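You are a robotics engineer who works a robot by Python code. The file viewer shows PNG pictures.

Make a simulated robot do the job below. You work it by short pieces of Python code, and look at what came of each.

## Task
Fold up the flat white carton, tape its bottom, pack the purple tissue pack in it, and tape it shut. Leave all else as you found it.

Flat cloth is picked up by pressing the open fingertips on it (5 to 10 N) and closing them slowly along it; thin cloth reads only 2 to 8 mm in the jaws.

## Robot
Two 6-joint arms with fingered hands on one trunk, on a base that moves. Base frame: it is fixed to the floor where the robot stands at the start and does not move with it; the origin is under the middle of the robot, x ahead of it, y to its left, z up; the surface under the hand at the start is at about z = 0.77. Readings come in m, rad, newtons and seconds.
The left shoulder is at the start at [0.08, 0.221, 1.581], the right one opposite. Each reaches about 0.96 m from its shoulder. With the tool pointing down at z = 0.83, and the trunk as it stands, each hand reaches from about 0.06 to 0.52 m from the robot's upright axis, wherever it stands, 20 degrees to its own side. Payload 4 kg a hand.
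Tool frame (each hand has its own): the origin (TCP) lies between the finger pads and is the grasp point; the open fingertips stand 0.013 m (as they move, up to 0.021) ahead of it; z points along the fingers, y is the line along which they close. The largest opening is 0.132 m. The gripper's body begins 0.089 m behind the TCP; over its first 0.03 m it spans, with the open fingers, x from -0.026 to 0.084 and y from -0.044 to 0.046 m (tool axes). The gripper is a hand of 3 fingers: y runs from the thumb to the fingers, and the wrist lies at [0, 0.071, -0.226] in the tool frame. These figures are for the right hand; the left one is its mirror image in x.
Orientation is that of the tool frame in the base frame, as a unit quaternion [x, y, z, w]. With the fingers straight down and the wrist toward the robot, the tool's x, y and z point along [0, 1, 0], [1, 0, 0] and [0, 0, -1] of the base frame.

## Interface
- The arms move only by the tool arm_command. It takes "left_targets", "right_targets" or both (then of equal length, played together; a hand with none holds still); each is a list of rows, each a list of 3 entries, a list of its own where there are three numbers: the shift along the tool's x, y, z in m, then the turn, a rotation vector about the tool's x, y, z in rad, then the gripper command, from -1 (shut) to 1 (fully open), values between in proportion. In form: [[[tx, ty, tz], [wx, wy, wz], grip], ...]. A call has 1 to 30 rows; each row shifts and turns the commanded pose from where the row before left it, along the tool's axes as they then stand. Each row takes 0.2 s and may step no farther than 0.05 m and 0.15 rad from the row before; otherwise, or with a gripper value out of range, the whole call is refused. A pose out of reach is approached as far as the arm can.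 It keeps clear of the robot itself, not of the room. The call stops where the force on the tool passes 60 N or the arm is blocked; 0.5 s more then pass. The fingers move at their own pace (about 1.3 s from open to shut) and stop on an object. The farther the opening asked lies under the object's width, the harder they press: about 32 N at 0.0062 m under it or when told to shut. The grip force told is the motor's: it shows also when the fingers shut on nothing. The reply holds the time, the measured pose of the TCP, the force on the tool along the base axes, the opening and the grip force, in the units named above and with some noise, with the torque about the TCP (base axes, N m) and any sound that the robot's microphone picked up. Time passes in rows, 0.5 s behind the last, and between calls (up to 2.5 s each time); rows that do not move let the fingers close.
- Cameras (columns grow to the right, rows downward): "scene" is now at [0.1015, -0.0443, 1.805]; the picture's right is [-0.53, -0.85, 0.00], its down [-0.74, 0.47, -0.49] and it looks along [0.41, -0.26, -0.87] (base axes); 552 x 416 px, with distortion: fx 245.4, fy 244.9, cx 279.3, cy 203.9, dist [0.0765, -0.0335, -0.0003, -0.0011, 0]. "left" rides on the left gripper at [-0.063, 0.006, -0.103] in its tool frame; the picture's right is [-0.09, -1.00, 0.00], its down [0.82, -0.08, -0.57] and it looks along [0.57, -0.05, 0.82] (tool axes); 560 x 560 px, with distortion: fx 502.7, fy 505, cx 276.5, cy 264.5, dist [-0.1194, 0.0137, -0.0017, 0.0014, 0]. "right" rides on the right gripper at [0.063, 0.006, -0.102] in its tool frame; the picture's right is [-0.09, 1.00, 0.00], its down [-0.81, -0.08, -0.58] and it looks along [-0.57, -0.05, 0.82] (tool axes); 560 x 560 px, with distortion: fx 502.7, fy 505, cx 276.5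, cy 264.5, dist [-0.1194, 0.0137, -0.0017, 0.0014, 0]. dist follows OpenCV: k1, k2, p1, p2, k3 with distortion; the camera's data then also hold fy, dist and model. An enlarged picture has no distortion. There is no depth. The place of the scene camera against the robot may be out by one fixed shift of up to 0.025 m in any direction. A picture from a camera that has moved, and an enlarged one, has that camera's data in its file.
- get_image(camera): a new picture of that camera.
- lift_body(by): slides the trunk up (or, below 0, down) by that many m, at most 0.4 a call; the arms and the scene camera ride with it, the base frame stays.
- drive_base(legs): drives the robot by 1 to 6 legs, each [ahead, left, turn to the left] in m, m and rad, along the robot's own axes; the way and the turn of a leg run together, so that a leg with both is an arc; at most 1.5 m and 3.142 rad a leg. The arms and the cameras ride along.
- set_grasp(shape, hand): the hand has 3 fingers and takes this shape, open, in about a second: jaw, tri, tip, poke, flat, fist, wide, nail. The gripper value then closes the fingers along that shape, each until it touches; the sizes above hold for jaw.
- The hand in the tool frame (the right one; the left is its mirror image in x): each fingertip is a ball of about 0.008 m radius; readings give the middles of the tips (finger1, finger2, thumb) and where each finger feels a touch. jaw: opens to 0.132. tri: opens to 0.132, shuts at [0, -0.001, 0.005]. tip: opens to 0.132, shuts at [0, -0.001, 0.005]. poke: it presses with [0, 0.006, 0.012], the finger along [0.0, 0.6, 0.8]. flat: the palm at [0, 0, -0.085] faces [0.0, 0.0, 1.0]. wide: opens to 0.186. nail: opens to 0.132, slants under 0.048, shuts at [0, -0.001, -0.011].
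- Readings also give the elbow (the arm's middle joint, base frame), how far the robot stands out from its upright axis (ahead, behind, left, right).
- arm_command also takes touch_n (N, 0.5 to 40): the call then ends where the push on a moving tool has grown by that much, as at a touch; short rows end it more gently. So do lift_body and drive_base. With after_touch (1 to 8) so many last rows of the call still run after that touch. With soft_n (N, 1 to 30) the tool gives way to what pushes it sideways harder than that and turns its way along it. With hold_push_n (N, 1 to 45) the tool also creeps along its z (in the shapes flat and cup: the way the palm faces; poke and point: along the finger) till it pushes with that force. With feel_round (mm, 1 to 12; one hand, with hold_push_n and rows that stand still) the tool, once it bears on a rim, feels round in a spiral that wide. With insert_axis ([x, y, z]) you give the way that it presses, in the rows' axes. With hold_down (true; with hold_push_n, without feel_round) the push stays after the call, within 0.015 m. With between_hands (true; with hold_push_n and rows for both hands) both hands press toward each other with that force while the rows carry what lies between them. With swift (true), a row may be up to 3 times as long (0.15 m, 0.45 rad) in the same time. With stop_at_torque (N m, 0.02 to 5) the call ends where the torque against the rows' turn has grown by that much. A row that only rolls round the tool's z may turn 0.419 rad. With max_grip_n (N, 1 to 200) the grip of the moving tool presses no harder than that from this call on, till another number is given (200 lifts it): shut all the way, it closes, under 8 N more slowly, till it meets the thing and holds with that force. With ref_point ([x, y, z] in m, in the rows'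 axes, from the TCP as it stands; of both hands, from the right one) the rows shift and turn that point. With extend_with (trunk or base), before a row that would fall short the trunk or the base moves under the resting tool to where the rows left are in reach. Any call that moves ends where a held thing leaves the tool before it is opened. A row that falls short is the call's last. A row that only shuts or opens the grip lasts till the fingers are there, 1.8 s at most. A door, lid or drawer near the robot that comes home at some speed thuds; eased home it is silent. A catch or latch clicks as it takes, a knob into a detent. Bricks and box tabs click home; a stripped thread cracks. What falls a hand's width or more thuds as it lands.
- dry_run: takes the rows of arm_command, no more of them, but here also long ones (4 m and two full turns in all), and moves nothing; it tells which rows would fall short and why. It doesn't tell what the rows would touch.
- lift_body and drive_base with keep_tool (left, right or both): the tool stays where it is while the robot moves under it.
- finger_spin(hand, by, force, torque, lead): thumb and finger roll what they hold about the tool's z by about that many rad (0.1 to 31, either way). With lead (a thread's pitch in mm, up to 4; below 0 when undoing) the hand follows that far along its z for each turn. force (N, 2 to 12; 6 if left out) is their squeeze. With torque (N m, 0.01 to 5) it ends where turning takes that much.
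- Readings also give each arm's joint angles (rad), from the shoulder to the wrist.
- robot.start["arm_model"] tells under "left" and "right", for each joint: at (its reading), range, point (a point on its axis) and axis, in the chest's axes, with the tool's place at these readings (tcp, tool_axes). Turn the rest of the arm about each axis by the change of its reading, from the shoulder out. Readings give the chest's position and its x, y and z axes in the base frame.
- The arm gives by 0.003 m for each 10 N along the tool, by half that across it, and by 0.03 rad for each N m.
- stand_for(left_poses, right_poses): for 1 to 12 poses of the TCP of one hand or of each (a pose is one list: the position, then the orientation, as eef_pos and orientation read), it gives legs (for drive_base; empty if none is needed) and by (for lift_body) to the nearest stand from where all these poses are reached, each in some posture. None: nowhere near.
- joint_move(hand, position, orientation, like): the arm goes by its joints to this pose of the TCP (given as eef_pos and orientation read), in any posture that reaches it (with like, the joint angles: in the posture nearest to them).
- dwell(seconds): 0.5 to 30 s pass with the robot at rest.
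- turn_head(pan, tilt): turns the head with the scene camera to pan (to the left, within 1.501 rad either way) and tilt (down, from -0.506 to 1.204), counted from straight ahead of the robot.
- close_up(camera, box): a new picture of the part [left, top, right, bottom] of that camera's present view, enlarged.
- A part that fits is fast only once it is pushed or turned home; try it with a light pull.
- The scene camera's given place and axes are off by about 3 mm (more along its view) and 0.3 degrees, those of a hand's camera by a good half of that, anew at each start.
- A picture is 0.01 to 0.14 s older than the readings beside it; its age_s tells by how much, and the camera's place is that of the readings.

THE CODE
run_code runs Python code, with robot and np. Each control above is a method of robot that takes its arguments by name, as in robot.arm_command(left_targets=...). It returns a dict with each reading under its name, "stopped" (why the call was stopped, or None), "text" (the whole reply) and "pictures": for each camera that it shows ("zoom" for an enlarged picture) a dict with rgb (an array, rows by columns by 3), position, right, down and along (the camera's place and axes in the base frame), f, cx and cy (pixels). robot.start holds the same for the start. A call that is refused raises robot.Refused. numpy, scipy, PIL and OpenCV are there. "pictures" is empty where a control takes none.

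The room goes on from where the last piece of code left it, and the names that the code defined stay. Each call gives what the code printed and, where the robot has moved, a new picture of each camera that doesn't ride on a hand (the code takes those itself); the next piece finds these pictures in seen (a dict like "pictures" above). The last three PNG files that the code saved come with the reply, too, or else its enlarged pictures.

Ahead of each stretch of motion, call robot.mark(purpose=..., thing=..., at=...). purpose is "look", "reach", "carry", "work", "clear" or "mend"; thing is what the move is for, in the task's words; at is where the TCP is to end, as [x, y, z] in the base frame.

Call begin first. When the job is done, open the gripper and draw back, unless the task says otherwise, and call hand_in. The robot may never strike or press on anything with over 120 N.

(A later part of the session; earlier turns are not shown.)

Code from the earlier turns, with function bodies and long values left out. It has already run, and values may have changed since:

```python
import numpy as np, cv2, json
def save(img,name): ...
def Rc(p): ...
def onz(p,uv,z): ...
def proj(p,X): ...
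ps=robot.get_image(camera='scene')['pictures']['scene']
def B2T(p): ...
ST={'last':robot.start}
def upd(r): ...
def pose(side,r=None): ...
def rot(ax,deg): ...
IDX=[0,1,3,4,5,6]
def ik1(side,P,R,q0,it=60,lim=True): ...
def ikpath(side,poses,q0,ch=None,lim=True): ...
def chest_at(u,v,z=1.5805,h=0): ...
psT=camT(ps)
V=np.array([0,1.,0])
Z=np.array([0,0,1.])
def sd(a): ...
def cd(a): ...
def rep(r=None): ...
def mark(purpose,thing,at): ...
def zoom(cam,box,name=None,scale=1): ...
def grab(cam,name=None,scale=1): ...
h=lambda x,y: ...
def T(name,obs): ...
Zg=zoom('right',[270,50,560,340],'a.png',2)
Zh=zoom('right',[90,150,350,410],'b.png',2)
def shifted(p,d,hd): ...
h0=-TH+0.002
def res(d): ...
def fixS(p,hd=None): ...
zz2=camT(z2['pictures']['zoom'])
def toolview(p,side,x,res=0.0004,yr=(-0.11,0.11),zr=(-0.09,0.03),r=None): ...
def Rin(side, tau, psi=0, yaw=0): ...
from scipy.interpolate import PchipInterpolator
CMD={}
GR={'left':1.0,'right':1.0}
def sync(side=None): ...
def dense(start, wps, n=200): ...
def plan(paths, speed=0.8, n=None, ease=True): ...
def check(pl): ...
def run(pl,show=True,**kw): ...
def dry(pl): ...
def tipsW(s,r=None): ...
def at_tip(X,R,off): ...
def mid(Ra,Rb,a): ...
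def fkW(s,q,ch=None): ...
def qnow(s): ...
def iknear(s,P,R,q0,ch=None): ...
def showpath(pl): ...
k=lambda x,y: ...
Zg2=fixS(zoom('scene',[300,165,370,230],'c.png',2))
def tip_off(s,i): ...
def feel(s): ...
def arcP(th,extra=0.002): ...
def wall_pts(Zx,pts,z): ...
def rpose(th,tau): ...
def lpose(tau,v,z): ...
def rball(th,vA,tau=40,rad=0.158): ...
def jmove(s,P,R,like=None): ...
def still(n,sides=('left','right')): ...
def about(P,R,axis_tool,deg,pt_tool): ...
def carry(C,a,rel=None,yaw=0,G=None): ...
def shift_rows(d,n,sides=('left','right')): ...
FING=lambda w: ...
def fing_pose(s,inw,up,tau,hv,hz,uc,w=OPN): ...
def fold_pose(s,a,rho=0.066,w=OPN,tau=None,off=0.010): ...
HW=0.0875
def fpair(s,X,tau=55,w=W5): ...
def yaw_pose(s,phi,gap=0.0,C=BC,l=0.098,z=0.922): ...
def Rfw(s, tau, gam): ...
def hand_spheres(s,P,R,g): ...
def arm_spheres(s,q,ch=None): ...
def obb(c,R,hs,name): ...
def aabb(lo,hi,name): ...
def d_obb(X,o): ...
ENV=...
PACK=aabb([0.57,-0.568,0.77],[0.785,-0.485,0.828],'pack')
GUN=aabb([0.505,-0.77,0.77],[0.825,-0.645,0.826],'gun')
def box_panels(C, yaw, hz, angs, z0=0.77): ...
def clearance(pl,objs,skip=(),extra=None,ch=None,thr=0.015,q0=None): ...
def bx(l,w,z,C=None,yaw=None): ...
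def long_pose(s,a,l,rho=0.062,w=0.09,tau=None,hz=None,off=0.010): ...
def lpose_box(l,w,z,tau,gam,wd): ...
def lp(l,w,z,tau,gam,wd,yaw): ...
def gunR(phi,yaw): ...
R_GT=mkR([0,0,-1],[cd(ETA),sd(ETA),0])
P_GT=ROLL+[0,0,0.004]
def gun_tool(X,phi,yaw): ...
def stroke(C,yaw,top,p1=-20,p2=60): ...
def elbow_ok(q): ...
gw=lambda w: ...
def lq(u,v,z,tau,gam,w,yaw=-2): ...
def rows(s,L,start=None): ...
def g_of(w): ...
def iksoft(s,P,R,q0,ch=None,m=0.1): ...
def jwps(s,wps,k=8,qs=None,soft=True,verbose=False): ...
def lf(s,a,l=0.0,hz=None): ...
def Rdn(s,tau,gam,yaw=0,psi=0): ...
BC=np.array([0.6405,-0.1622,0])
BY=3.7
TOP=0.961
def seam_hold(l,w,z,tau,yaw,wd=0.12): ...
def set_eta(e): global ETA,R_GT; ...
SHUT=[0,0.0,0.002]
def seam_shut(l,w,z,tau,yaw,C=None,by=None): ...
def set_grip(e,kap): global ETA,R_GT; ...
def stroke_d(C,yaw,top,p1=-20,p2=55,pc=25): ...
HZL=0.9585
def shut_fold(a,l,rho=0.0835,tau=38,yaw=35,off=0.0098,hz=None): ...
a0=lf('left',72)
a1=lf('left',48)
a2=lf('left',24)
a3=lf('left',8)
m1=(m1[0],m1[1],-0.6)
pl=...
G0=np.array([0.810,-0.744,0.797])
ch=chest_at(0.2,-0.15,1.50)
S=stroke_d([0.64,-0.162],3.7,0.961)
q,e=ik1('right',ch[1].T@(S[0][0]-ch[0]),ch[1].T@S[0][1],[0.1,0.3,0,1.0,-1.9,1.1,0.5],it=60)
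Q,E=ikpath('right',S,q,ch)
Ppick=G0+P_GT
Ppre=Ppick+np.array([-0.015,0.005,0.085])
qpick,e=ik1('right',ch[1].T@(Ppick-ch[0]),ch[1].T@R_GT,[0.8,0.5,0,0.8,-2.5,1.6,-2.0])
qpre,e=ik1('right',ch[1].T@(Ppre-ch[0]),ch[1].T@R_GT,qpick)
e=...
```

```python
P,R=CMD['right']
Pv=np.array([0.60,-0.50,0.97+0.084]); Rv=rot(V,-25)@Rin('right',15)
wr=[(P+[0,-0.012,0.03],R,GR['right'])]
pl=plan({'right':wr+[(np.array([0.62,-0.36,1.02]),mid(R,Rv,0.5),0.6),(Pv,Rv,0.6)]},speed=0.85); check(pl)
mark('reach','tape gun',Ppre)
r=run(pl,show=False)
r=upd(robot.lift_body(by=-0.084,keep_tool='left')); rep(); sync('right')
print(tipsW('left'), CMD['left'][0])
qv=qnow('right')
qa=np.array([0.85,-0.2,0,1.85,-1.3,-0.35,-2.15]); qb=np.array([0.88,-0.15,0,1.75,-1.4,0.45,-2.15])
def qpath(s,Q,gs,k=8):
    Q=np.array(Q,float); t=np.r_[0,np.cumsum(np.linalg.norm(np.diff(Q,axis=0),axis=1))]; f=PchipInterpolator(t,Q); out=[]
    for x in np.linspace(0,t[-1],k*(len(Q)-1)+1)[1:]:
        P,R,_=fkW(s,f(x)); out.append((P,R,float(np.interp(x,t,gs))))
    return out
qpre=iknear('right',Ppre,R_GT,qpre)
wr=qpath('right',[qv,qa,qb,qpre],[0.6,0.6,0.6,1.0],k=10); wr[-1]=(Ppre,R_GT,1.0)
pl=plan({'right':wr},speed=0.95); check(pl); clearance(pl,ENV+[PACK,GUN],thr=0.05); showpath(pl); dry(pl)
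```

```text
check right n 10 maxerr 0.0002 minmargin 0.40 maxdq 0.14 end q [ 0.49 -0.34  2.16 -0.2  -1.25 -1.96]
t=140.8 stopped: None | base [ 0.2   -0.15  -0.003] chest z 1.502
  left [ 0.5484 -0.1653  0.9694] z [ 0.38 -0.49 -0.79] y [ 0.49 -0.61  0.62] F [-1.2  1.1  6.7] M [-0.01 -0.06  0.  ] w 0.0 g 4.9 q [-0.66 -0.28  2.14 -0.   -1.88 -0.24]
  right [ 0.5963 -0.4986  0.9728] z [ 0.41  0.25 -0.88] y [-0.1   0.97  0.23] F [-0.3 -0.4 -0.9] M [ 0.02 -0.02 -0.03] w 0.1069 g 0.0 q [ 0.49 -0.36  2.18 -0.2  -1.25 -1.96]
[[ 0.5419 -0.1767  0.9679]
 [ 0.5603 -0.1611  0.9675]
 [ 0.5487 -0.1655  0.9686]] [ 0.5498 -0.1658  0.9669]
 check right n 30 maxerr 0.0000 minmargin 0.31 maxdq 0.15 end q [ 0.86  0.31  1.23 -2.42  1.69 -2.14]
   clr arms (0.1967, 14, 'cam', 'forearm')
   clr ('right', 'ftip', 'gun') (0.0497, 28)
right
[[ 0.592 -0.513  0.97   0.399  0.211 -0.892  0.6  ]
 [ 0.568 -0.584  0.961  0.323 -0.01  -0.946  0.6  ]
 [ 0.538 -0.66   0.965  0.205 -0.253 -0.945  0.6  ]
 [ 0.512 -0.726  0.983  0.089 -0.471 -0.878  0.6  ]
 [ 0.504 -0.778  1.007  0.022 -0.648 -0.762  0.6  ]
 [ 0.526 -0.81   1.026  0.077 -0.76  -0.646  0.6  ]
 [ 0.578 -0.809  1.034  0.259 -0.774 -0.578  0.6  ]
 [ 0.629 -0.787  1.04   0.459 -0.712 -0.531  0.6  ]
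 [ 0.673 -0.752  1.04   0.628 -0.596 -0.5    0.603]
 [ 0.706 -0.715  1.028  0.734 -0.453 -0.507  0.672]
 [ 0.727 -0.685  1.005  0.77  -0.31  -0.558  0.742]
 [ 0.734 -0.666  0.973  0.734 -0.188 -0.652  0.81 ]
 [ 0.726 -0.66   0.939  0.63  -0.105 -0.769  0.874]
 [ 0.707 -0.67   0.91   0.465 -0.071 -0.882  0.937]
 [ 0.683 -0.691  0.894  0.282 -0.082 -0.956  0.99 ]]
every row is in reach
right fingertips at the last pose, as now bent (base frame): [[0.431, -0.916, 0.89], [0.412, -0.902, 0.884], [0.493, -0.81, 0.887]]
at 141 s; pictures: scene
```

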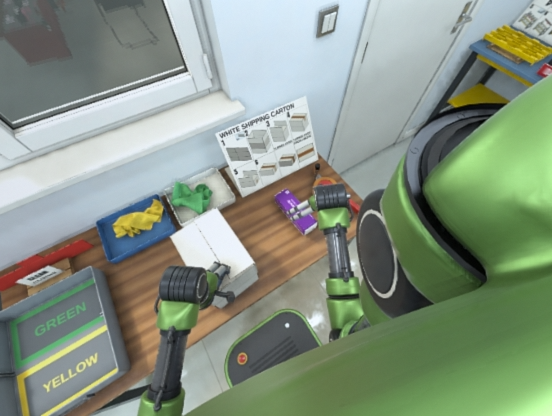

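```python
r=run(pl)
R9=grab('right','r.png',1.5); Zg3=fixS(zoom('scene',[290,150,380,235],'a.png',2))
```

```text
t=148.2 stopped: None | base [ 0.2   -0.15  -0.003] chest z 1.502
  left [ 0.5498 -0.1659  0.9697] z [ 0.38 -0.49 -0.79] y [ 0.49 -0.61  0.62] F [-0.   1.9  4.9] M [-0.   -0.03  0.03] w 0.0 g 4.3 q [-0.66 -0.28  2.14 -0.   -1.88 -0.24]
  right [ 0.679  -0.6967  0.8923] z [ 0.24 -0.09 -0.97] y [-0.34 -0.94 -0.  ] F [0.4 0.3 0.2] M [ 0.02 -0.01  0.01] w 0.1315 g 0.1 q [ 0.86  0.3   1.26 -2.42  1.7  -2.14]
   err right [ 2.  -0.7  0.3] mm [0.1 0.  0.1]
at 150 s; pictures: scene, r.png, a.png
```

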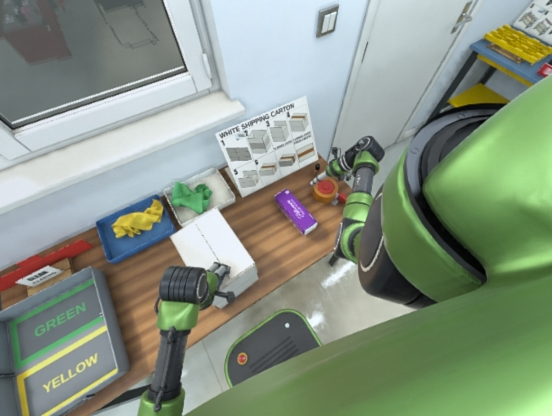

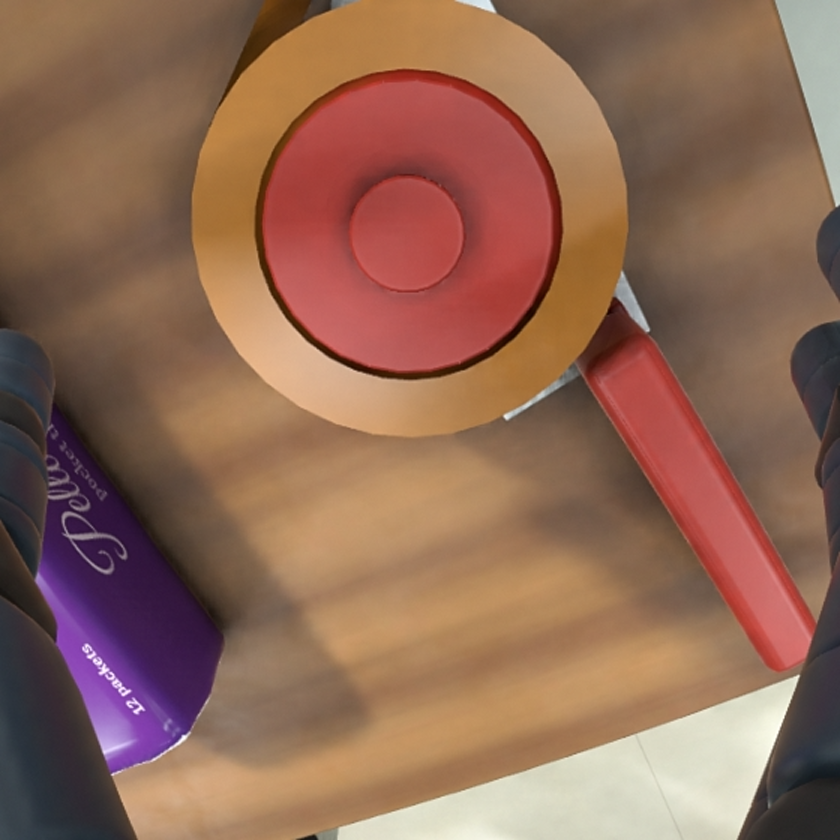

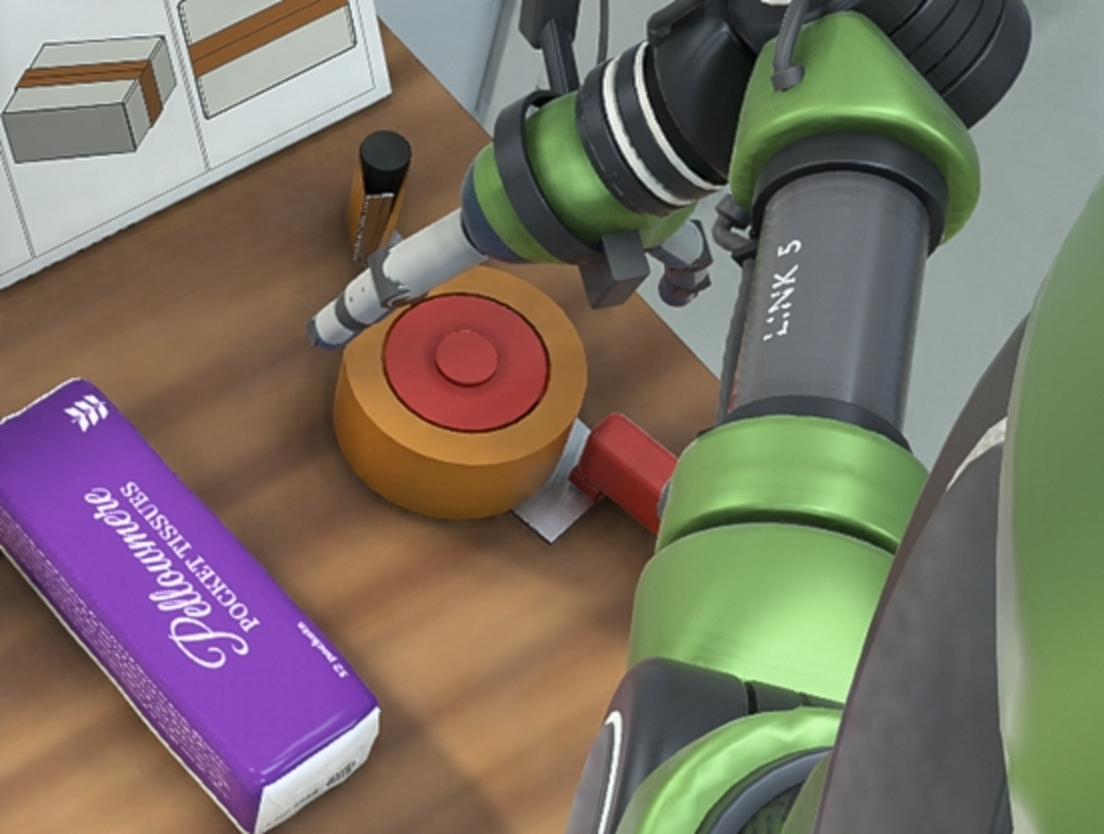

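```python
k15=lambda x,y:(x/1.5,y/1.5)
T('hub top',[(R9,k15(407,233)),(Zg,h(655,628)),(zz2,(338,505))])
T('plate corner',[(R9,k15(507,419)),(Zh,h(837,103)),(zz2,(207,404))])
def circ(p,pts,z):
    X=onz(p,pts,z)[:,:2]; A=np.c_[2*X,np.ones(len(X))]; s_=np.linalg.lstsq(A,(X**2).sum(1),rcond=None)[0]; return s_[:2].round(4),round(np.sqrt(s_[2]+s_[0]**2+s_[1]**2),4)
pa=[k15(*p) for p in [(192,215),(627,205),(410,437),(245,358),(575,358),(560,55),(262,55)]]
pb=[h(*p) for p in [(224,640),(590,947),(730,186),(350,355),(290,825),(850,868),(960,243)]]
for zt in (0.816,0.819,0.822,0.825): print(zt,circ(R9,pa,zt),circ(Zg,pb,zt))
T('roller top',[(Zg3,h(385,153)),(Zg2,h(309,137)),(zz2,(486,548))])
print(onz(Zg3,[h(385,153)],0.823),onz(Zg3,[h(466,357)],0.826))
```

```text
hub top [ 0.6906 -0.6984  0.8266] [0.0014 0.0011 0.0018]
plate corner [ 0.6149 -0.6981  0.7727] [0.0013 0.0012 0.0013]
0.816 (array([ 0.6879, -0.6977]), np.float64(0.0552)) (array([ 0.6933, -0.704 ]), np.float64(0.0554))
0.819 (array([ 0.6882, -0.6979]), np.float64(0.0544)) (array([ 0.6923, -0.7023]), np.float64(0.0546))
0.822 (array([ 0.6885, -0.6982]), np.float64(0.0535)) (array([ 0.6913, -0.7006]), np.float64(0.0538))
0.825 (array([ 0.6889, -0.6985]), np.float64(0.0526)) (array([ 0.6903, -0.6989]), np.float64(0.0531))
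roller top [ 0.8082 -0.7407  0.822 ] [0.0018 0.0014 0.0032]
[[ 0.8092 -0.7392  0.823 ]] [[ 0.6958 -0.6992  0.826 ]]
at 150 s; pictures: none, as the robot has not moved
```

```python
G0=np.array([0.809,-0.741,0.798]); ROLL=np.array([-0.119,0.042,0.0]); Ppick=G0+ROLL+[0,0,0.009]
mark('reach','tape gun',Ppick)
pl=plan({'right':[(Ppick+[-0.002,0,0.035],R_GT,1),(Ppick,R_GT,1)]},n=6)
r=run(pl,show=False)
r=run({'right':[(Ppick,R_GT,g_of(0.115)),(Ppick,R_GT,-1),(Ppick,R_GT,-1)]})
print(r['right_fingertips'],feel('right'))
R10=grab('right','r.png',1.5); Zg4=fixS(zoom('scene',[295,160,365,225],'a.png',2))
```

```text
t=154.1 stopped: None | base [ 0.2   -0.15  -0.003] chest z 1.502
  left [ 0.5497 -0.166   0.9697] z [ 0.38 -0.49 -0.79] y [ 0.49 -0.61  0.62] F [-1.7  0.8  4.9] M [-0.01 -0.01  0.03] w 0.0 g 4.9 q [-0.66 -0.28  2.14 -0.   -1.88 -0.24]
  right [ 0.689  -0.7005  0.8074] z [ 0.24 -0.09 -0.97] y [-0.34 -0.94  0.  ] F [0.2 0.7 0.4] M [-0.14  0.06  0.01] w 0.1092 g 31.5 q [ 0.84  0.42  0.82 -2.42  1.45 -2.34]
   ['left_mean force: [-0.13, 1.54, 5.17]', 'right_mean force: [0.33, 0.37, 0.04]', 'right_touch: [[0.0099, 0.0538, 0.0078], [-0.012, 0.0558, 0.0054], [-0.0007, -0.0508, 0.0044]]']
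   err right [-1.  -1.5  0.4] mm [-0.2  0.1  0.2]
[[0.0121, 0.0587, 0.0064], [-0.0128, 0.0611, 0.0056], [-0.0002, -0.0561, 0.0059]] ['right_touch: [[0.0099, 0.0538, 0.0078], [-0.012, 0.0558, 0.0054], [-0.0007, -0.0508, 0.0044]]']
at 156 s; pictures: scene, r.png, a.png
```

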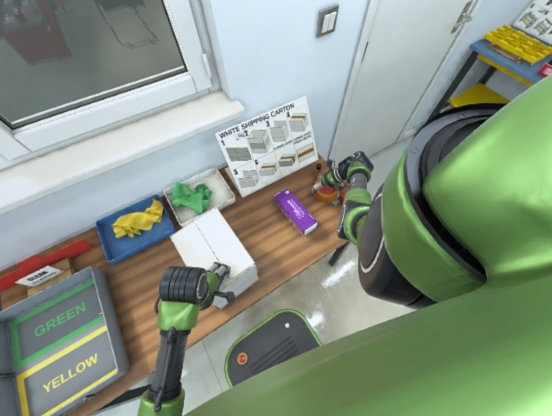

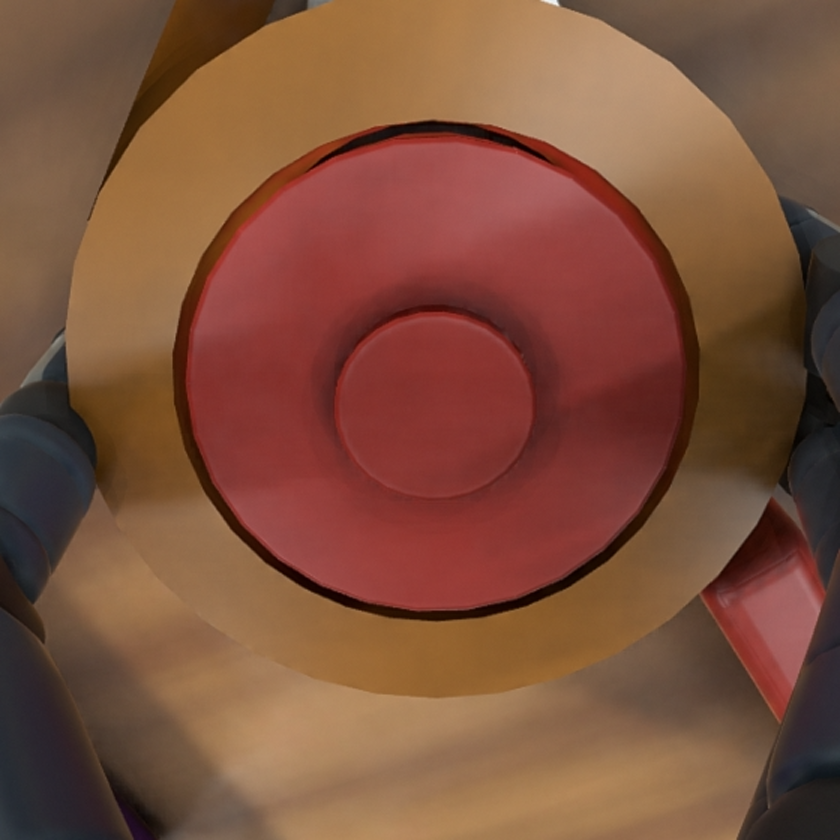

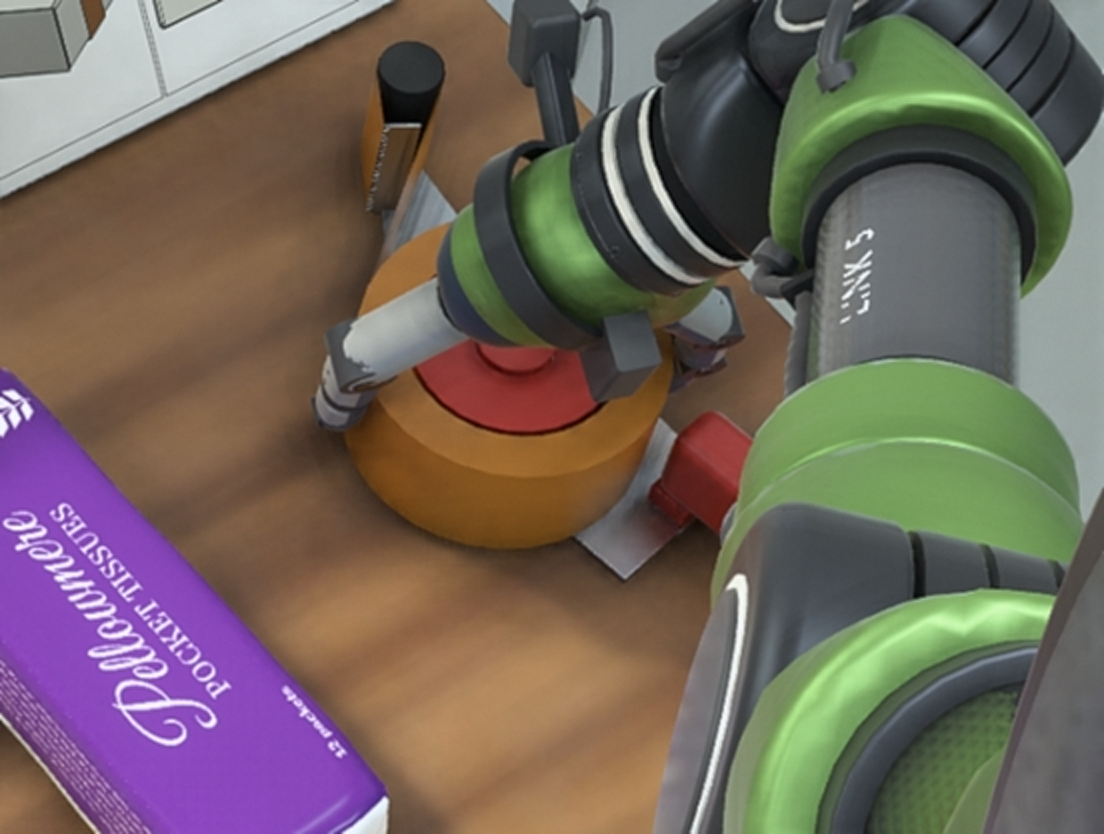

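```python
Pg,Rg=pose('right'); print(onz(Zg4,[h(410,66)],0.823))
G0h=G0+[0,-0.001,0]
P_GT=Pg-G0h; R_GT=Rg.copy(); print(P_GT)
def gun_now():
    P,R=pose('right'); G=R@R_GT.T; return P-G@P_GT,G
mark('carry','tape gun',Ppick+[-0.01,0.01,0.05])
P,R=CMD['right']
r=run({'right':[(P+np.array([-0.2,0.2,1])*d,R,-1) for d in (0.004,0.014,0.03,0.044,0.05,0.05,0.05,0.05)]})
R11=grab('right','r.png',1.5); Zg5=fixS(zoom('scene',[295,150,365,215],'a.png',2))
X,G=gun_now(); print(proj(Zg5,X+G@[0,0,0.025])*2)
```

```text
[[ 0.809  -0.7455  0.823 ]]
[-0.12    0.0415  0.0094]
t=158.1 stopped: None | base [ 0.2   -0.15  -0.003] chest z 1.502
  left [ 0.5497 -0.1662  0.9697] z [ 0.38 -0.49 -0.79] y [ 0.49 -0.61  0.62] F [-0.9  1.2  5.4] M [-0.03 -0.02  0.  ] w 0.0 g 4.5 q [-0.66 -0.28  2.14 -0.   -1.88 -0.24]
  right [ 0.6814 -0.689   0.8576] z [ 0.24 -0.09 -0.97] y [-0.34 -0.94 -0.  ] F [-0.2 -0.8 -3.9] M [ 0.01 -0.05 -0.02] w 0.109 g 32.1 q [ 0.84  0.3   1.14 -2.42  1.61 -2.2 ]
   ['left_mean force: [-0.48, 1.15, 5.04]', 'right_mean force: [0.07, 0.15, -3.82]', 'right_touch: [[0.0116, 0.0541, 0.0073], [-0.012, 0.0551, 0.0061], [0.0005, -0.0507, 0.0052]]']
   err right [1.4 0.  0.6] mm [0.  0.  0.2]
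[[408.0788 135.0506]]
at 160 s; pictures: scene, r.png, a.png
```

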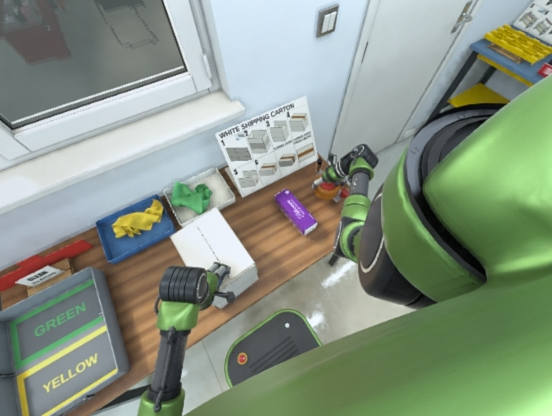

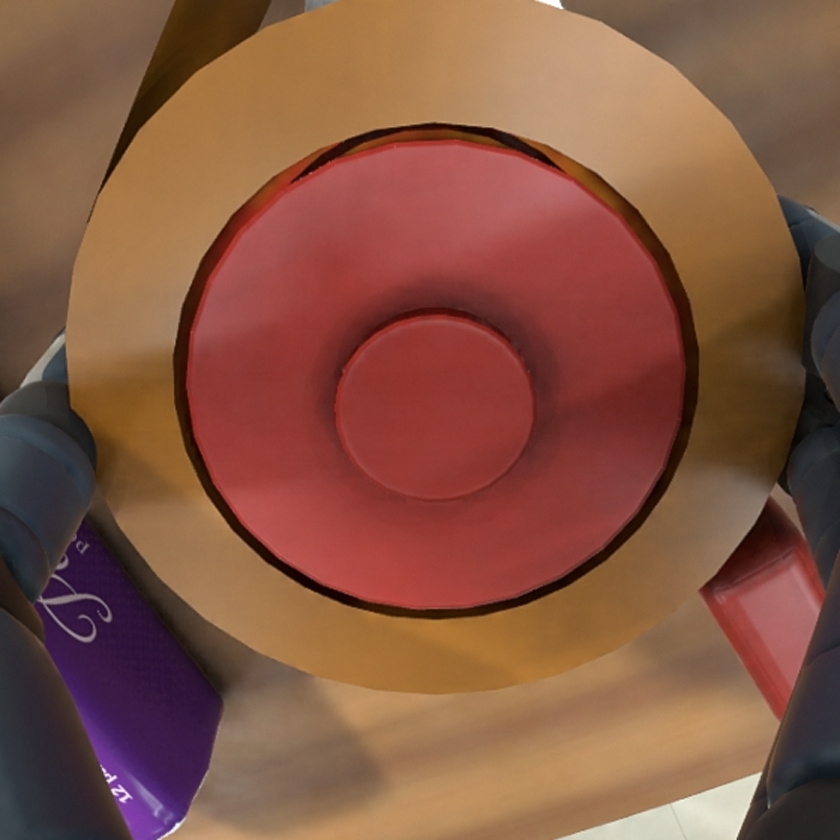

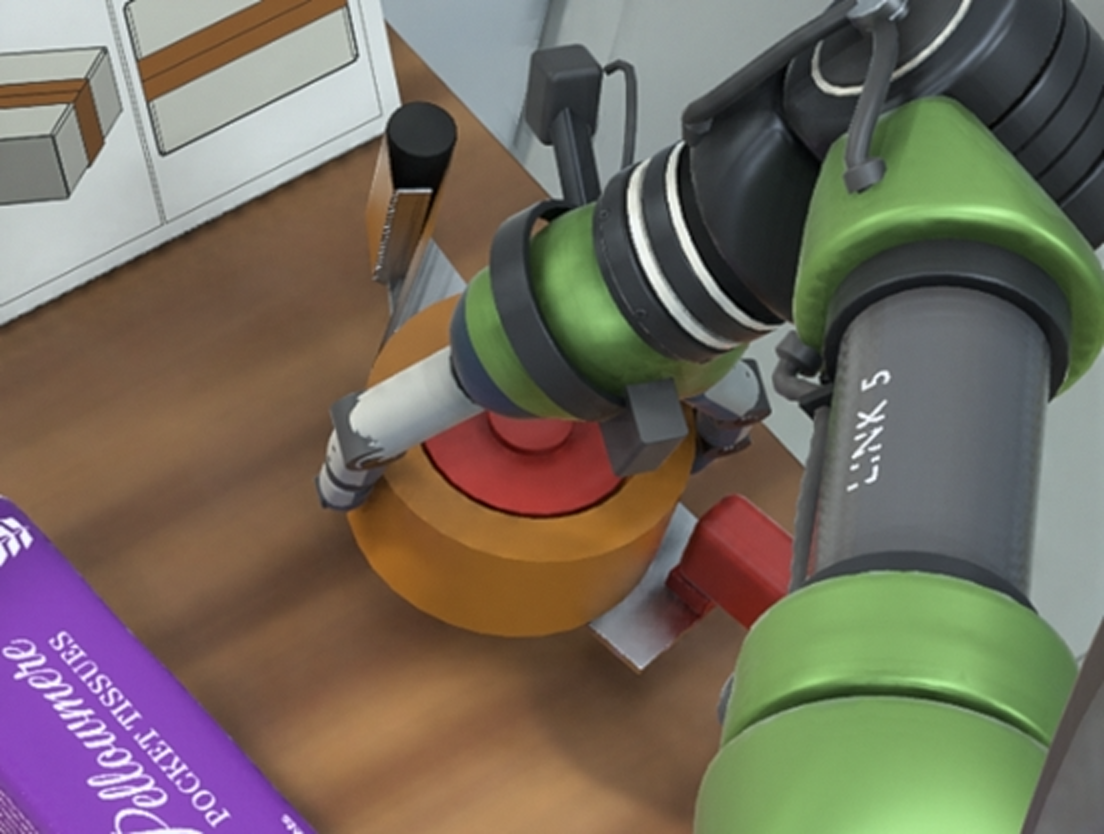

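```python
G0h=np.array([0.808,-0.7465,0.798]); Gr=rot(Z,-2.3)
P_GT=Gr.T@(Pg-G0h); R_GT=Gr.T@Rg; print(P_GT)
X,G=gun_now(); print(proj(Zg5,X+G@[0,0,0.025])*2,'seen (421,128)')
Zs=fixS(zoom('scene',[195,85,325,205],'a.png',2))
save(cv2.resize(ps['rgb'][60:170,280:400],None,fx=8,fy=8,interpolation=cv2.INTER_CUBIC),'b.png')
```

```text
[-0.1208  0.0412  0.0094]
[[420.2825 131.5275]] seen (421,128)
at 162 s; pictures: a.png, b.png
```

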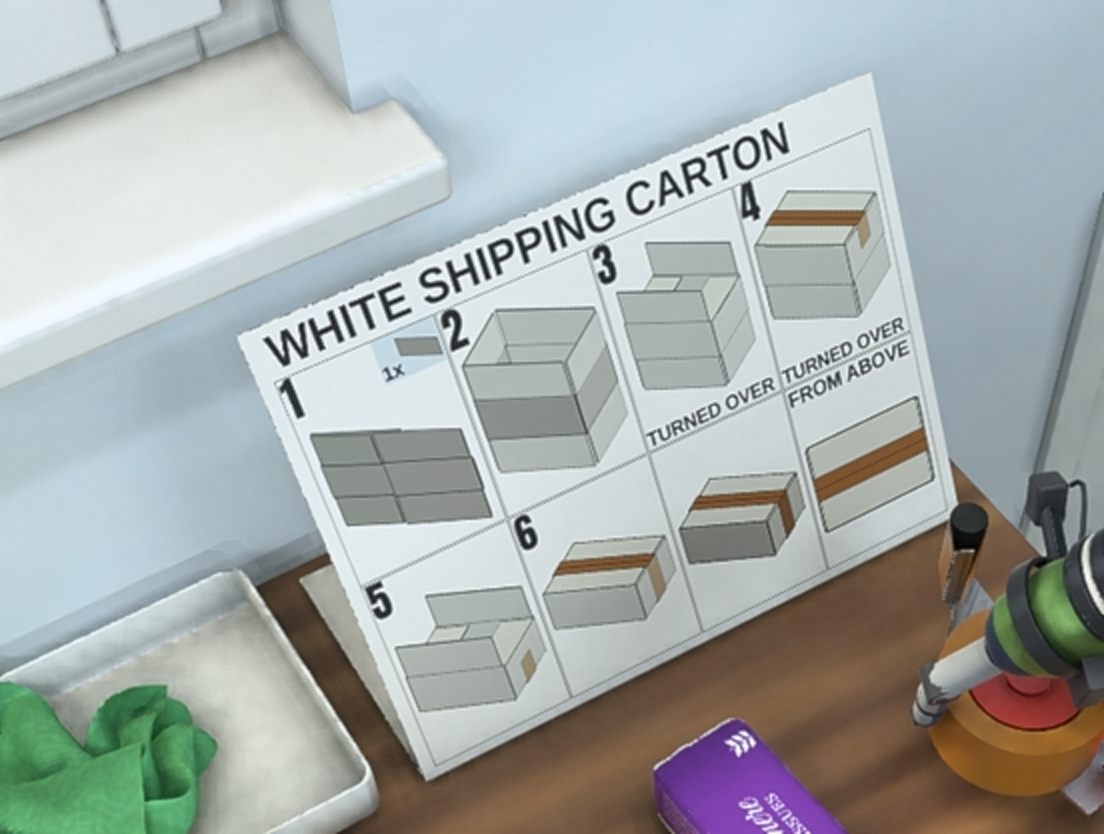

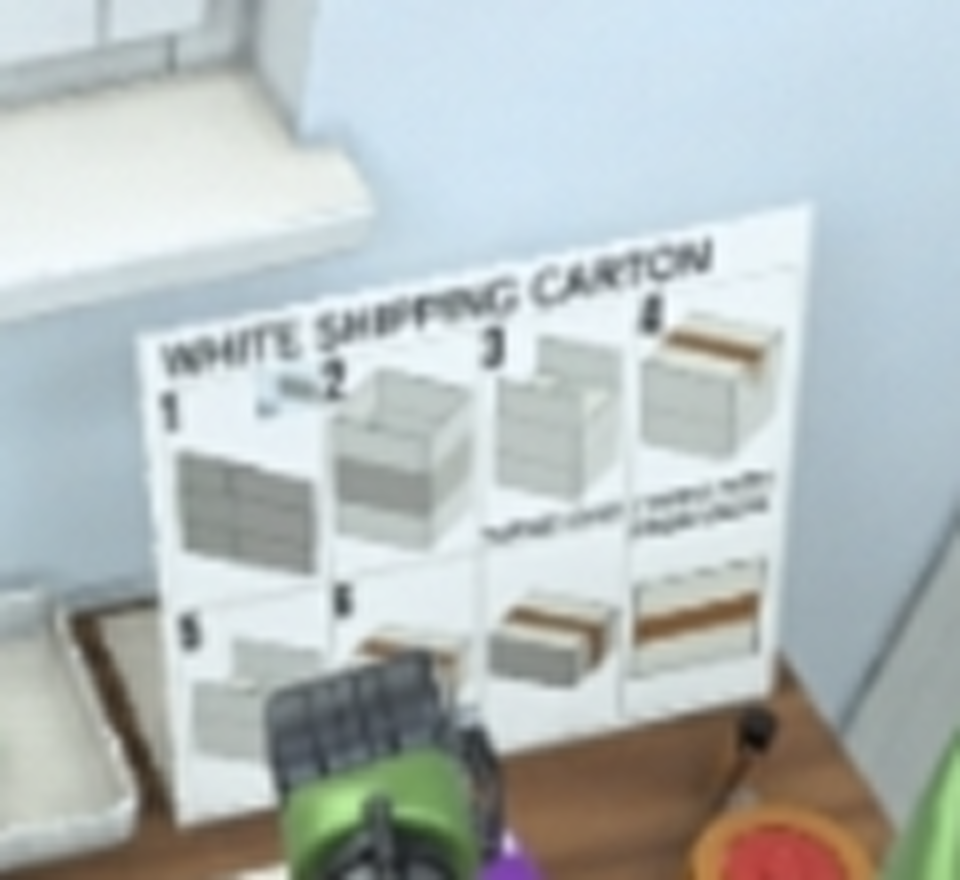

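```python
psF=fixS(psT,h0); k8=lambda x,y:(280+x/8-0.44,60+y/8-0.44)
T('sill front top',[(psF,k8(373,205)),(Zs,h(447,162))]); T('sill at wall',[(psF,k8(340,150)),(Zs,h(392,99))])
T('card top left',[(psF,k8(137,336)),(Zs,h(237,336))]); T('card top right',[(psF,k8(815,203)),(Zs,h(870,72))]); T('card bottom left',[(psF,k8(179,829)),(Zs,h(427,781))])
```

```text
sill front top [ 1.0438 -0.5176  1.0752] [0.005 0.005]
sill at wall [ 1.1117 -0.5214  1.067 ] [0.001 0.001]
card top left [ 1.0304 -0.3742  1.0317] [0.0042 0.0042]
card top right [ 0.9832 -0.7632  1.0691] [0.003 0.003]
card bottom left [ 0.8806 -0.3733  0.7653] [0.0034 0.0034]
at 162 s; pictures: none, as the robot has not moved
```

```python
ENV=[o for o in ENV if o[3] not in ('card','sill','wall')]+[obb([0.94,-0.58,0.91],rot(V,23),[0.005,0.225,0.155],'card'),aabb([1.03,-0.53,1.03],[1.15,1.0,1.08],'sill'),aabb([1.09,-1,0],[1.2,1,2],'wall')]
GS=[((0,0,z),0.012,'roller') for z in (-0.014,0,0.014)]+[((-0.018,0.024,z),0.002,'teeth') for z in (-0.022,0,0.022)]+[((-0.119+0.03*cd(a),0.042+0.03*sd(a),0),0.027,'roll') for a in range(0,360,30)]+[((-0.18-x,0.005-0.16*x,0),0.018,'handle') for x in (0,0.03,0.06,0.09,0.11)]+[((-0.193,0.043,-0.026),0.004,'plate')]
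def gun_spheres(s,i,w):
    if s!='right': return []
    G=w[1]@R_GT.T; X=w[0]-G@P_GT
    return [(X+G@np.array(c),r_,t) for c,r_,t in GS]
GY=5.0
def gp(l,z,phi,w=0.0): 
    P,R=gun_tool(bx(l,w,z),phi,GY); return (P,R,-1)
pre=gp(0.128+0.012+0.02,TOP-0.05,-20)
def midpose(a,b,t,dP=(0,0,0)): return (a[0]+(b[0]-a[0])*t+np.array(dP),mid(a[1],b[1],t),b[2])
cur=(CMD['right'][0],CMD['right'][1],-1); hi=gp(0.165,TOP-0.03,-20,w=-0.14)
wr=jwps('right',[(np.array([0.70,-0.62,0.95]),mid(cur[1],hi[1],0.22),-1),(np.array([0.80,-0.45,1.02]),mid(cur[1],hi[1],0.65),-1),hi,pre],k=8,verbose=True)
pl=plan({'right':wr},speed=0.7); check(pl)
BOXC=box_panels(BC,BY,TOP+0.004,[None]*4)
clearance(pl,ENV+[PACK]+BOXC,extra=gun_spheres,thr=0.04); dry(pl)
```

```text
wp 0 [ 0.69  0.36  1.34 -2.4   1.78 -1.43] tilt off 0 deg pos off 0.000
  wp 1 [ 0.42  0.66  0.89 -2.28  1.6  -0.39] tilt off 0 deg pos off 0.000
  wp 2 [ 0.22  0.81  0.45 -2.12  1.17  0.25] tilt off 5 deg pos off 0.000
Traceback (most recent call last):
  File "code81", line 14, in <module>
    wr=jwps('right',[(np.array([0.70,-0.62,0.95]),mid(cur[1],hi[1],0.22),-1),(np.array([0.80,-0.45,1.02]),mid(cur[1],hi[1],0.65),-1),hi,pre],k=8,verbose=True)
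  File "code63", line 15, in jwps
    else: q=iknear(s,P,R,seed); W.append((np.array(P,float),R,g))
            ~~~~~~^^^^^^^^^^^^
  File "code17", line 8, in iknear
    sol=ikall(s,P,R,ch,n=20); assert sol,'no ik'
                                     ^^^
AssertionError: no ik
at 162 s; pictures: none, as the robot has not moved
```

```python
for zc in (1.502,1.485,1.47):
    ch=chest_at(0.2,-0.15,zc)
    for phi in (-20,-12,-5):
        out=[]
        for l in (0.155,0.14):
            P,R,_=gp(l,TOP-0.05,phi); q,e=ik1('right',ch[1].T@(P-ch[0]),ch[1].T@R,[0.0,0.6,0,0.9,-2.1,1.1,0.4],it=100); out.append((round(q[3],2),round(e,3)))
        print(zc,phi,out)
    for l in (-0.09,0.08):
        P,R,_=seam_shut(l,0,TOP+0.007,38,35); q,e=ik1('left',ch[1].T@(P-ch[0]),ch[1].T@R,qnow('left'),it=100); print('   left',l,q[IDX].round(2),round(e,3))
```

```text
1.502 -20 [(np.float64(0.41), np.float64(0.0)), (np.float64(0.63), np.float64(0.0))]
1.502 -12 [(np.float64(0.78), np.float64(0.0)), (np.float64(0.89), np.float64(0.0))]
1.502 -5 [(np.float64(0.96), np.float64(0.0)), (np.float64(1.05), np.float64(0.0))]
   left -0.09 [-0.67 -0.27  2.12 -0.01 -1.89 -0.23] 0.0
   left 0.08 [-0.4   0.11  1.74 -0.02 -1.88 -0.51] 0.0
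1.485 -20 [(np.float64(0.59), np.float64(0.0)), (np.float64(0.75), np.float64(0.0))]
1.485 -12 [(np.float64(0.87), np.float64(0.0)), (np.float64(0.97), np.float64(0.0))]
1.485 -5 [(np.float64(1.03), np.float64(0.0)), (np.float64(1.11), np.float64(0.0))]
   left -0.09 [-0.67 -0.26  2.17 -0.01 -1.94 -0.23] 0.0
   left 0.08 [-0.4   0.12  1.78 -0.02 -1.93 -0.51] 0.0
1.47 -20 [(np.float64(0.7), np.float64(0.0)), (np.float64(0.83), np.float64(0.0))]
1.47 -12 [(np.float64(0.94), np.float64(0.0)), (np.float64(1.03), np.float64(0.0))]
1.47 -5 [(np.float64(1.09), np.float64(0.0)), (np.float64(1.17), np.float64(0.0))]
   left -0.09 [-0.67 -0.25  2.2  -0.01 -1.99 -0.23] 0.0
   left 0.08 [-0.39  0.13  1.81 -0.02 -1.97 -0.51] 0.0
at 162 s; pictures: none, as the robot has not moved
```

```python
PH1=-12
pre=gp(0.128+0.012+0.016,TOP-0.05,PH1); hi=gp(0.165,TOP-0.02,PH1,w=-0.14)
wr=jwps('right',[(np.array([0.70,-0.62,0.95]),mid(cur[1],hi[1],0.22),-1),(np.array([0.79,-0.45,1.03]),mid(cur[1],hi[1],0.65),-1),hi,gp(0.162,TOP-0.043,PH1,w=-0.05),pre],k=6,verbose=True)
pl=plan({'right':wr},speed=0.7); check(pl)
BOXC=box_panels(BC,BY,TOP+0.004,[None]*4)
clearance(pl,ENV+[PACK]+BOXC,extra=gun_spheres,thr=0.04); dry(pl)
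```

```text
wp 0 [ 0.7   0.36  1.33 -2.37  1.79 -1.45] tilt off 0 deg pos off 0.000
  wp 1 [ 0.44  0.59  1.03 -2.22  1.63 -0.41] tilt off 0 deg pos off 0.000
  wp 2 [ 0.24  0.74  0.59 -2.04  1.26  0.17] tilt off 0 deg pos off 0.000
  wp 3 [ 0.09  0.65  0.68 -2.03  1.13  0.24] tilt off 0 deg pos off 0.000
 check right n 27 maxerr 0.0002 minmargin 0.22 maxdq 0.17 end q [ 0.    0.61  0.75 -2.04  1.06  0.3 ]
   clr ('left', 'finger', 'body') (0.0163, 0)
   clr ('left', 'ftip', 'body') (-0.006, 26)
   clr ('left', 'thumb', 'body') (-0.0049, 0)
   clr ('left', 'ttip', 'body') (-0.0052, 26)
   clr arms (0.149, 26, 'wrist', 'forearm')
   clr ('right', 'roller', 'body') (0.0157, 26)
every row is in reach
right fingertips at the last pose, as now bent (base frame): [[0.728, -0.377, 1.037], [0.739, -0.374, 1.058], [0.832, -0.395, 0.991]]
at 164 s; pictures: scene
```

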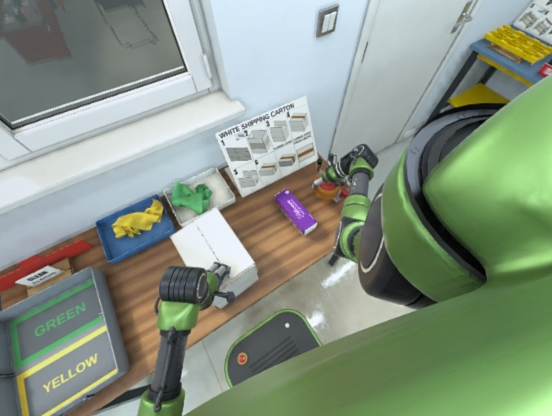

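```python
mark('carry','tape gun',pre[0])
pl['right']+=[pre]*2
r=run(pl)
Zq=fixS(zoom('scene',[150,150,260,250],'a.png',2))
X,G=gun_now(); print('roller ends',proj(Zq,[X+G@[0,0,0.024],X-G@[0,0,0.024]])*2,'hub',proj(Zq,X+G@(ROLL+[0,0,0.028]))*2)
mark('work','long flaps of the carton',CMD['left'][0])
dn=[float(x) for x in CMD['left'][1].T@(-Z)]
r=run(still(5,['left']),hold_push_n=12,insert_axis=dn,hold_down=True); print(r['text'].split('\n')[-3:])
R12=grab('right','r.png',1.0)
```

```text
t=170.7 stopped: None | base [ 0.2   -0.15  -0.003] chest z 1.502
  left [ 0.5497 -0.1656  0.9697] z [ 0.38 -0.49 -0.79] y [ 0.49 -0.61  0.62] F [-1.1  0.1  5.5] M [-0.01 -0.02 -0.03] w 0.0 g 4.7 q [-0.66 -0.28  2.14 -0.   -1.88 -0.23]
  right [ 0.8617 -0.1546  1.0202] z [-0.21  0.95 -0.23] y [-0.87 -0.08  0.49] F [ 0.2 -0.2 -3.8] M [ 0.   -0.08 -0.04] w 0.1086 g 32.0 q [ 0.    0.58  0.8  -2.05  1.07  0.33]
   ['left_mean force: [-0.76, 0.54, 5.26]', 'right_mean force: [-0.01, 0.01, -4.27]', 'right_touch: [[0.0108, 0.054, 0.0071], [-0.0106, 0.0551, 0.0059], [0.0001, -0.0511, 0.0053]]']
   err right [-0.4  1.2 -0.3] mm [-0.2 -0.  -0.1]
roller ends [[500.5452 564.813 ]
 [402.2688 624.8746]] hub [[357.8291 328.8194]]
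t=171.9 stopped: None | base [ 0.2   -0.15  -0.003] chest z 1.502
  left [ 0.5492 -0.164   0.9681] z [ 0.39 -0.49 -0.78] y [ 0.49 -0.61  0.62] F [-2.5  0.7 11.2] M [-0.01 -0.13  0.01] w 0.0 g 5.2 q [-0.66 -0.29  2.14 -0.   -1.87 -0.23]
  right [ 0.8634 -0.1535  1.0205] z [-0.21  0.95 -0.23] y [-0.87 -0.08  0.49] F [-0.5  0.4 -4.3] M [-0.02 -0.01  0.  ] w 0.1086 g 32.4 q [ 0.    0.58  0.8  -2.05  1.07  0.32]
   ['left_mean force: [-1.5, 1.08, 8.73]', 'right_mean force: [0.0, 0.35, -4.11]', 'right_touch: [[0.0118, 0.0543, 0.0074], [-0.011, 0.0549, 0.0059], [0.0005, -0.051, 0.0053]]']
   err left [-0.6  1.9  1.2] mm [-0.5 -0.3 -0.2]
['chest position: [0.1531, -0.2028, 1.5018]', 'chest axes: [[0.9594, -0.2822, -0.0016], [0.2822, 0.9594, -0.0001], [0.0015, -0.0004, 1.0]]', 'head pan, tilt: [-0.562, 1.056]']
at 172 s; pictures: scene, a.png, r.png
```

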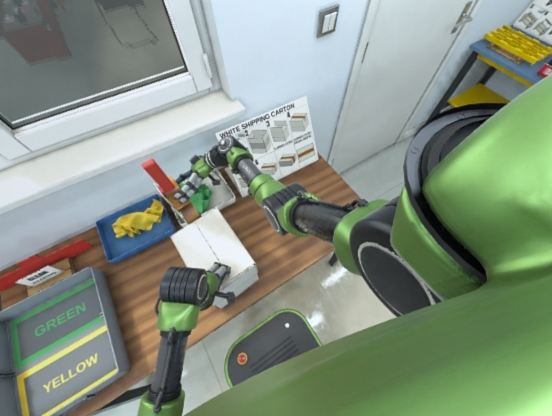

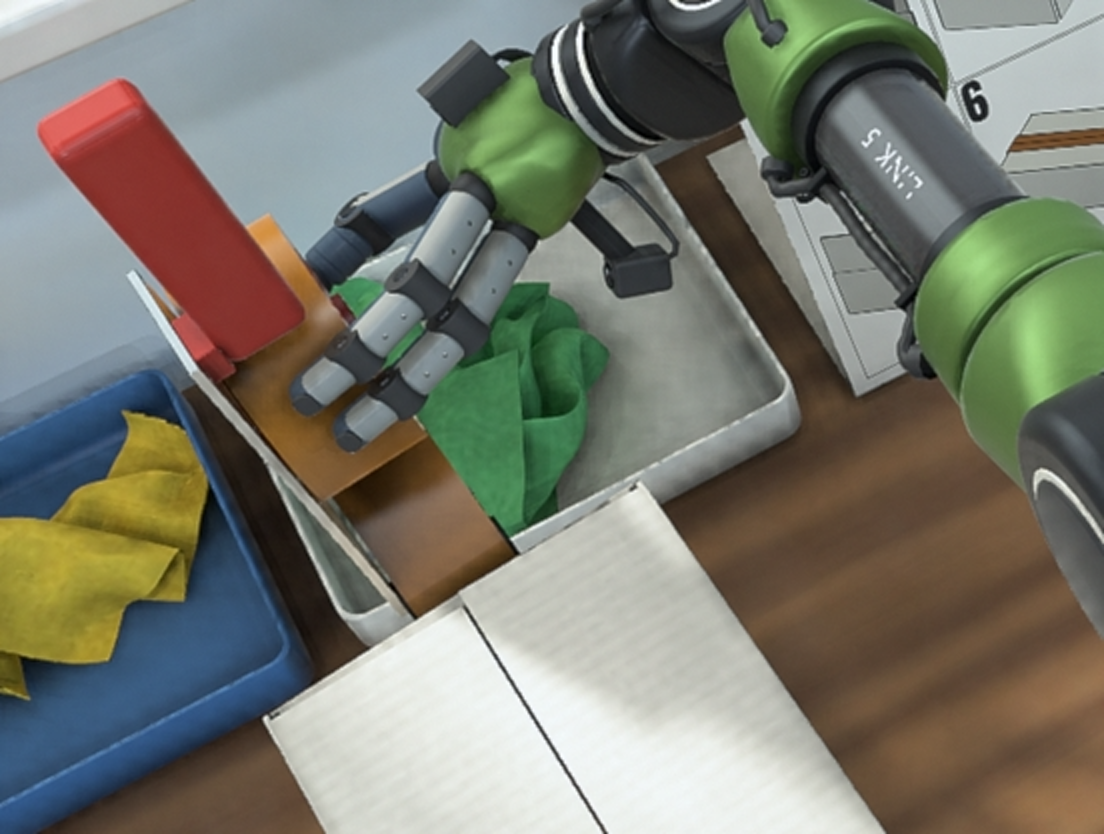

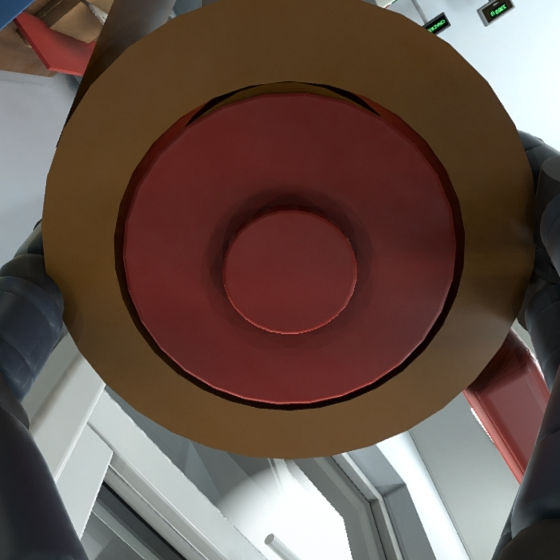

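```python
def gstate():
    X,G=gun_now(); b=rot(Z,-BY)@(X-np.array([BC[0],BC[1],0])); r=ST['last']
    F=rot(Z,-BY)@B2T(r.get('right_mean force',r['right_contact_force']))+[0,0,4.0]
    FL=rot(Z,-BY)@B2T(r.get('left_mean force',r['left_contact_force']))
    print('roller l,w,z',b.round(4),'F(l,w,z)',F.round(1),'left F',FL.round(1),[l for l in r['text'].split('\n') if 'sound' in l or 'heard' in l])
mark('work','tape on the carton bottom',gp(0.14,TOP-0.05,PH1)[0])
pl={'right':[gp(l,TOP-0.05,PH1) for l in np.linspace(0.154,0.132,12)]}
r=run(pl,touch_n=4); gstate(); print(r['text'])
Zq=fixS(zoom('scene',[150,170,270,300],'a.png',2))
```

```text
t=174.8 stopped: None | base [ 0.2   -0.15  -0.003] chest z 1.502
  left [ 0.5492 -0.164   0.9681] z [ 0.39 -0.49 -0.78] y [ 0.49 -0.61  0.62] F [-3.   1.3 11.1] M [-0.05 -0.12  0.01] w 0.0 g 4.9 q [-0.66 -0.29  2.14 -0.   -1.87 -0.23]
  right [ 0.84   -0.1559  1.0196] z [-0.21  0.95 -0.23] y [-0.87 -0.08  0.49] F [ 3.3  0.1 -4.8] M [-0.03 -0.26  0.01] w 0.1084 g 32.2 q [ 0.    0.49  0.95 -2.08  1.1   0.38]
   ['right_touch: [[0.0108, 0.053, 0.0066], [-0.0103, 0.0547, 0.0064], [-0.0003, -0.0514, 0.0052]]']
   err right [ 1.8  1.4 -0.9] mm [-0.4 -0.4 -0. ]
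roller l,w,z [0.1347 0.0006 0.9095] F(l,w,z) [ 3.3 -0.1 -0.8] left F [-2.9  1.5 11.1] []
clock: 174.8
left_eef_pos: [0.4811, -0.3115, 0.9681]
left_orientation: [0.926, 0.182, 0.063, 0.324]
left_contact_force: [-2.5, 2.1, 11.1]
left_still pressing with: 12
left_moment: [-0.08, -0.1, 0.01]
left_gripper_width: 0.0
left_finger_force: 4.9
left_shape: wide
left_fingertips: [[-0.0122, 0.0028, 0.0042], [0.0119, 0.0021, 0.004], [0.0001, -0.0003, 0.0008]]
left_joint angles: [-0.663, -0.288, 0.0, 2.136, -0.005, -1.873, -0.234]
left_elbow: [0.2484, 0.0452, 1.132]
right_eef_pos: [0.7625, -0.3854, 1.0196]
right_orientation: [-0.37, 0.692, 0.527, 0.328]
right_contact_force: [3.2, -0.8, -4.8]
right_moment: [-0.1, -0.24, 0.01]
right_gripper_width: 0.1084
right_finger_force: 32.2
right_shape: jaw
right_fingertips: [[0.0118, 0.0576, 0.0065], [-0.0122, 0.0597, 0.0059], [0.0001, -0.0574, 0.0053]]
right_touch: [[0.0108, 0.053, 0.0066], [-0.0103, 0.0547, 0.0064], [-0.0003, -0.0514, 0.0052]]
right_joint angles: [0.003, 0.487, 0.0, 0.953, -2.077, 1.1, 0.379]
right_elbow: [0.3635, -0.4987, 1.1892]
right joints allow a turn about the tool's z of: [1.222, -1.047]
trunk travel left (down, up): [-0.753, 0.087]
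robot x, y, heading: [0.1499, -0.2006, -0.287]
stands out: [0.72, 0.29, 0.34, 0.293]
chest position: [0.1533, -0.2029, 1.5018]
chest axes: [[0.9594, -0.2822, -0.0017], [0.2822, 0.9594, 0.0], [0.0017, -0.0005, 1.0]]
head pan, tilt: [-0.562, 1.056]
at 175 s; pictures: scene, a.png
```

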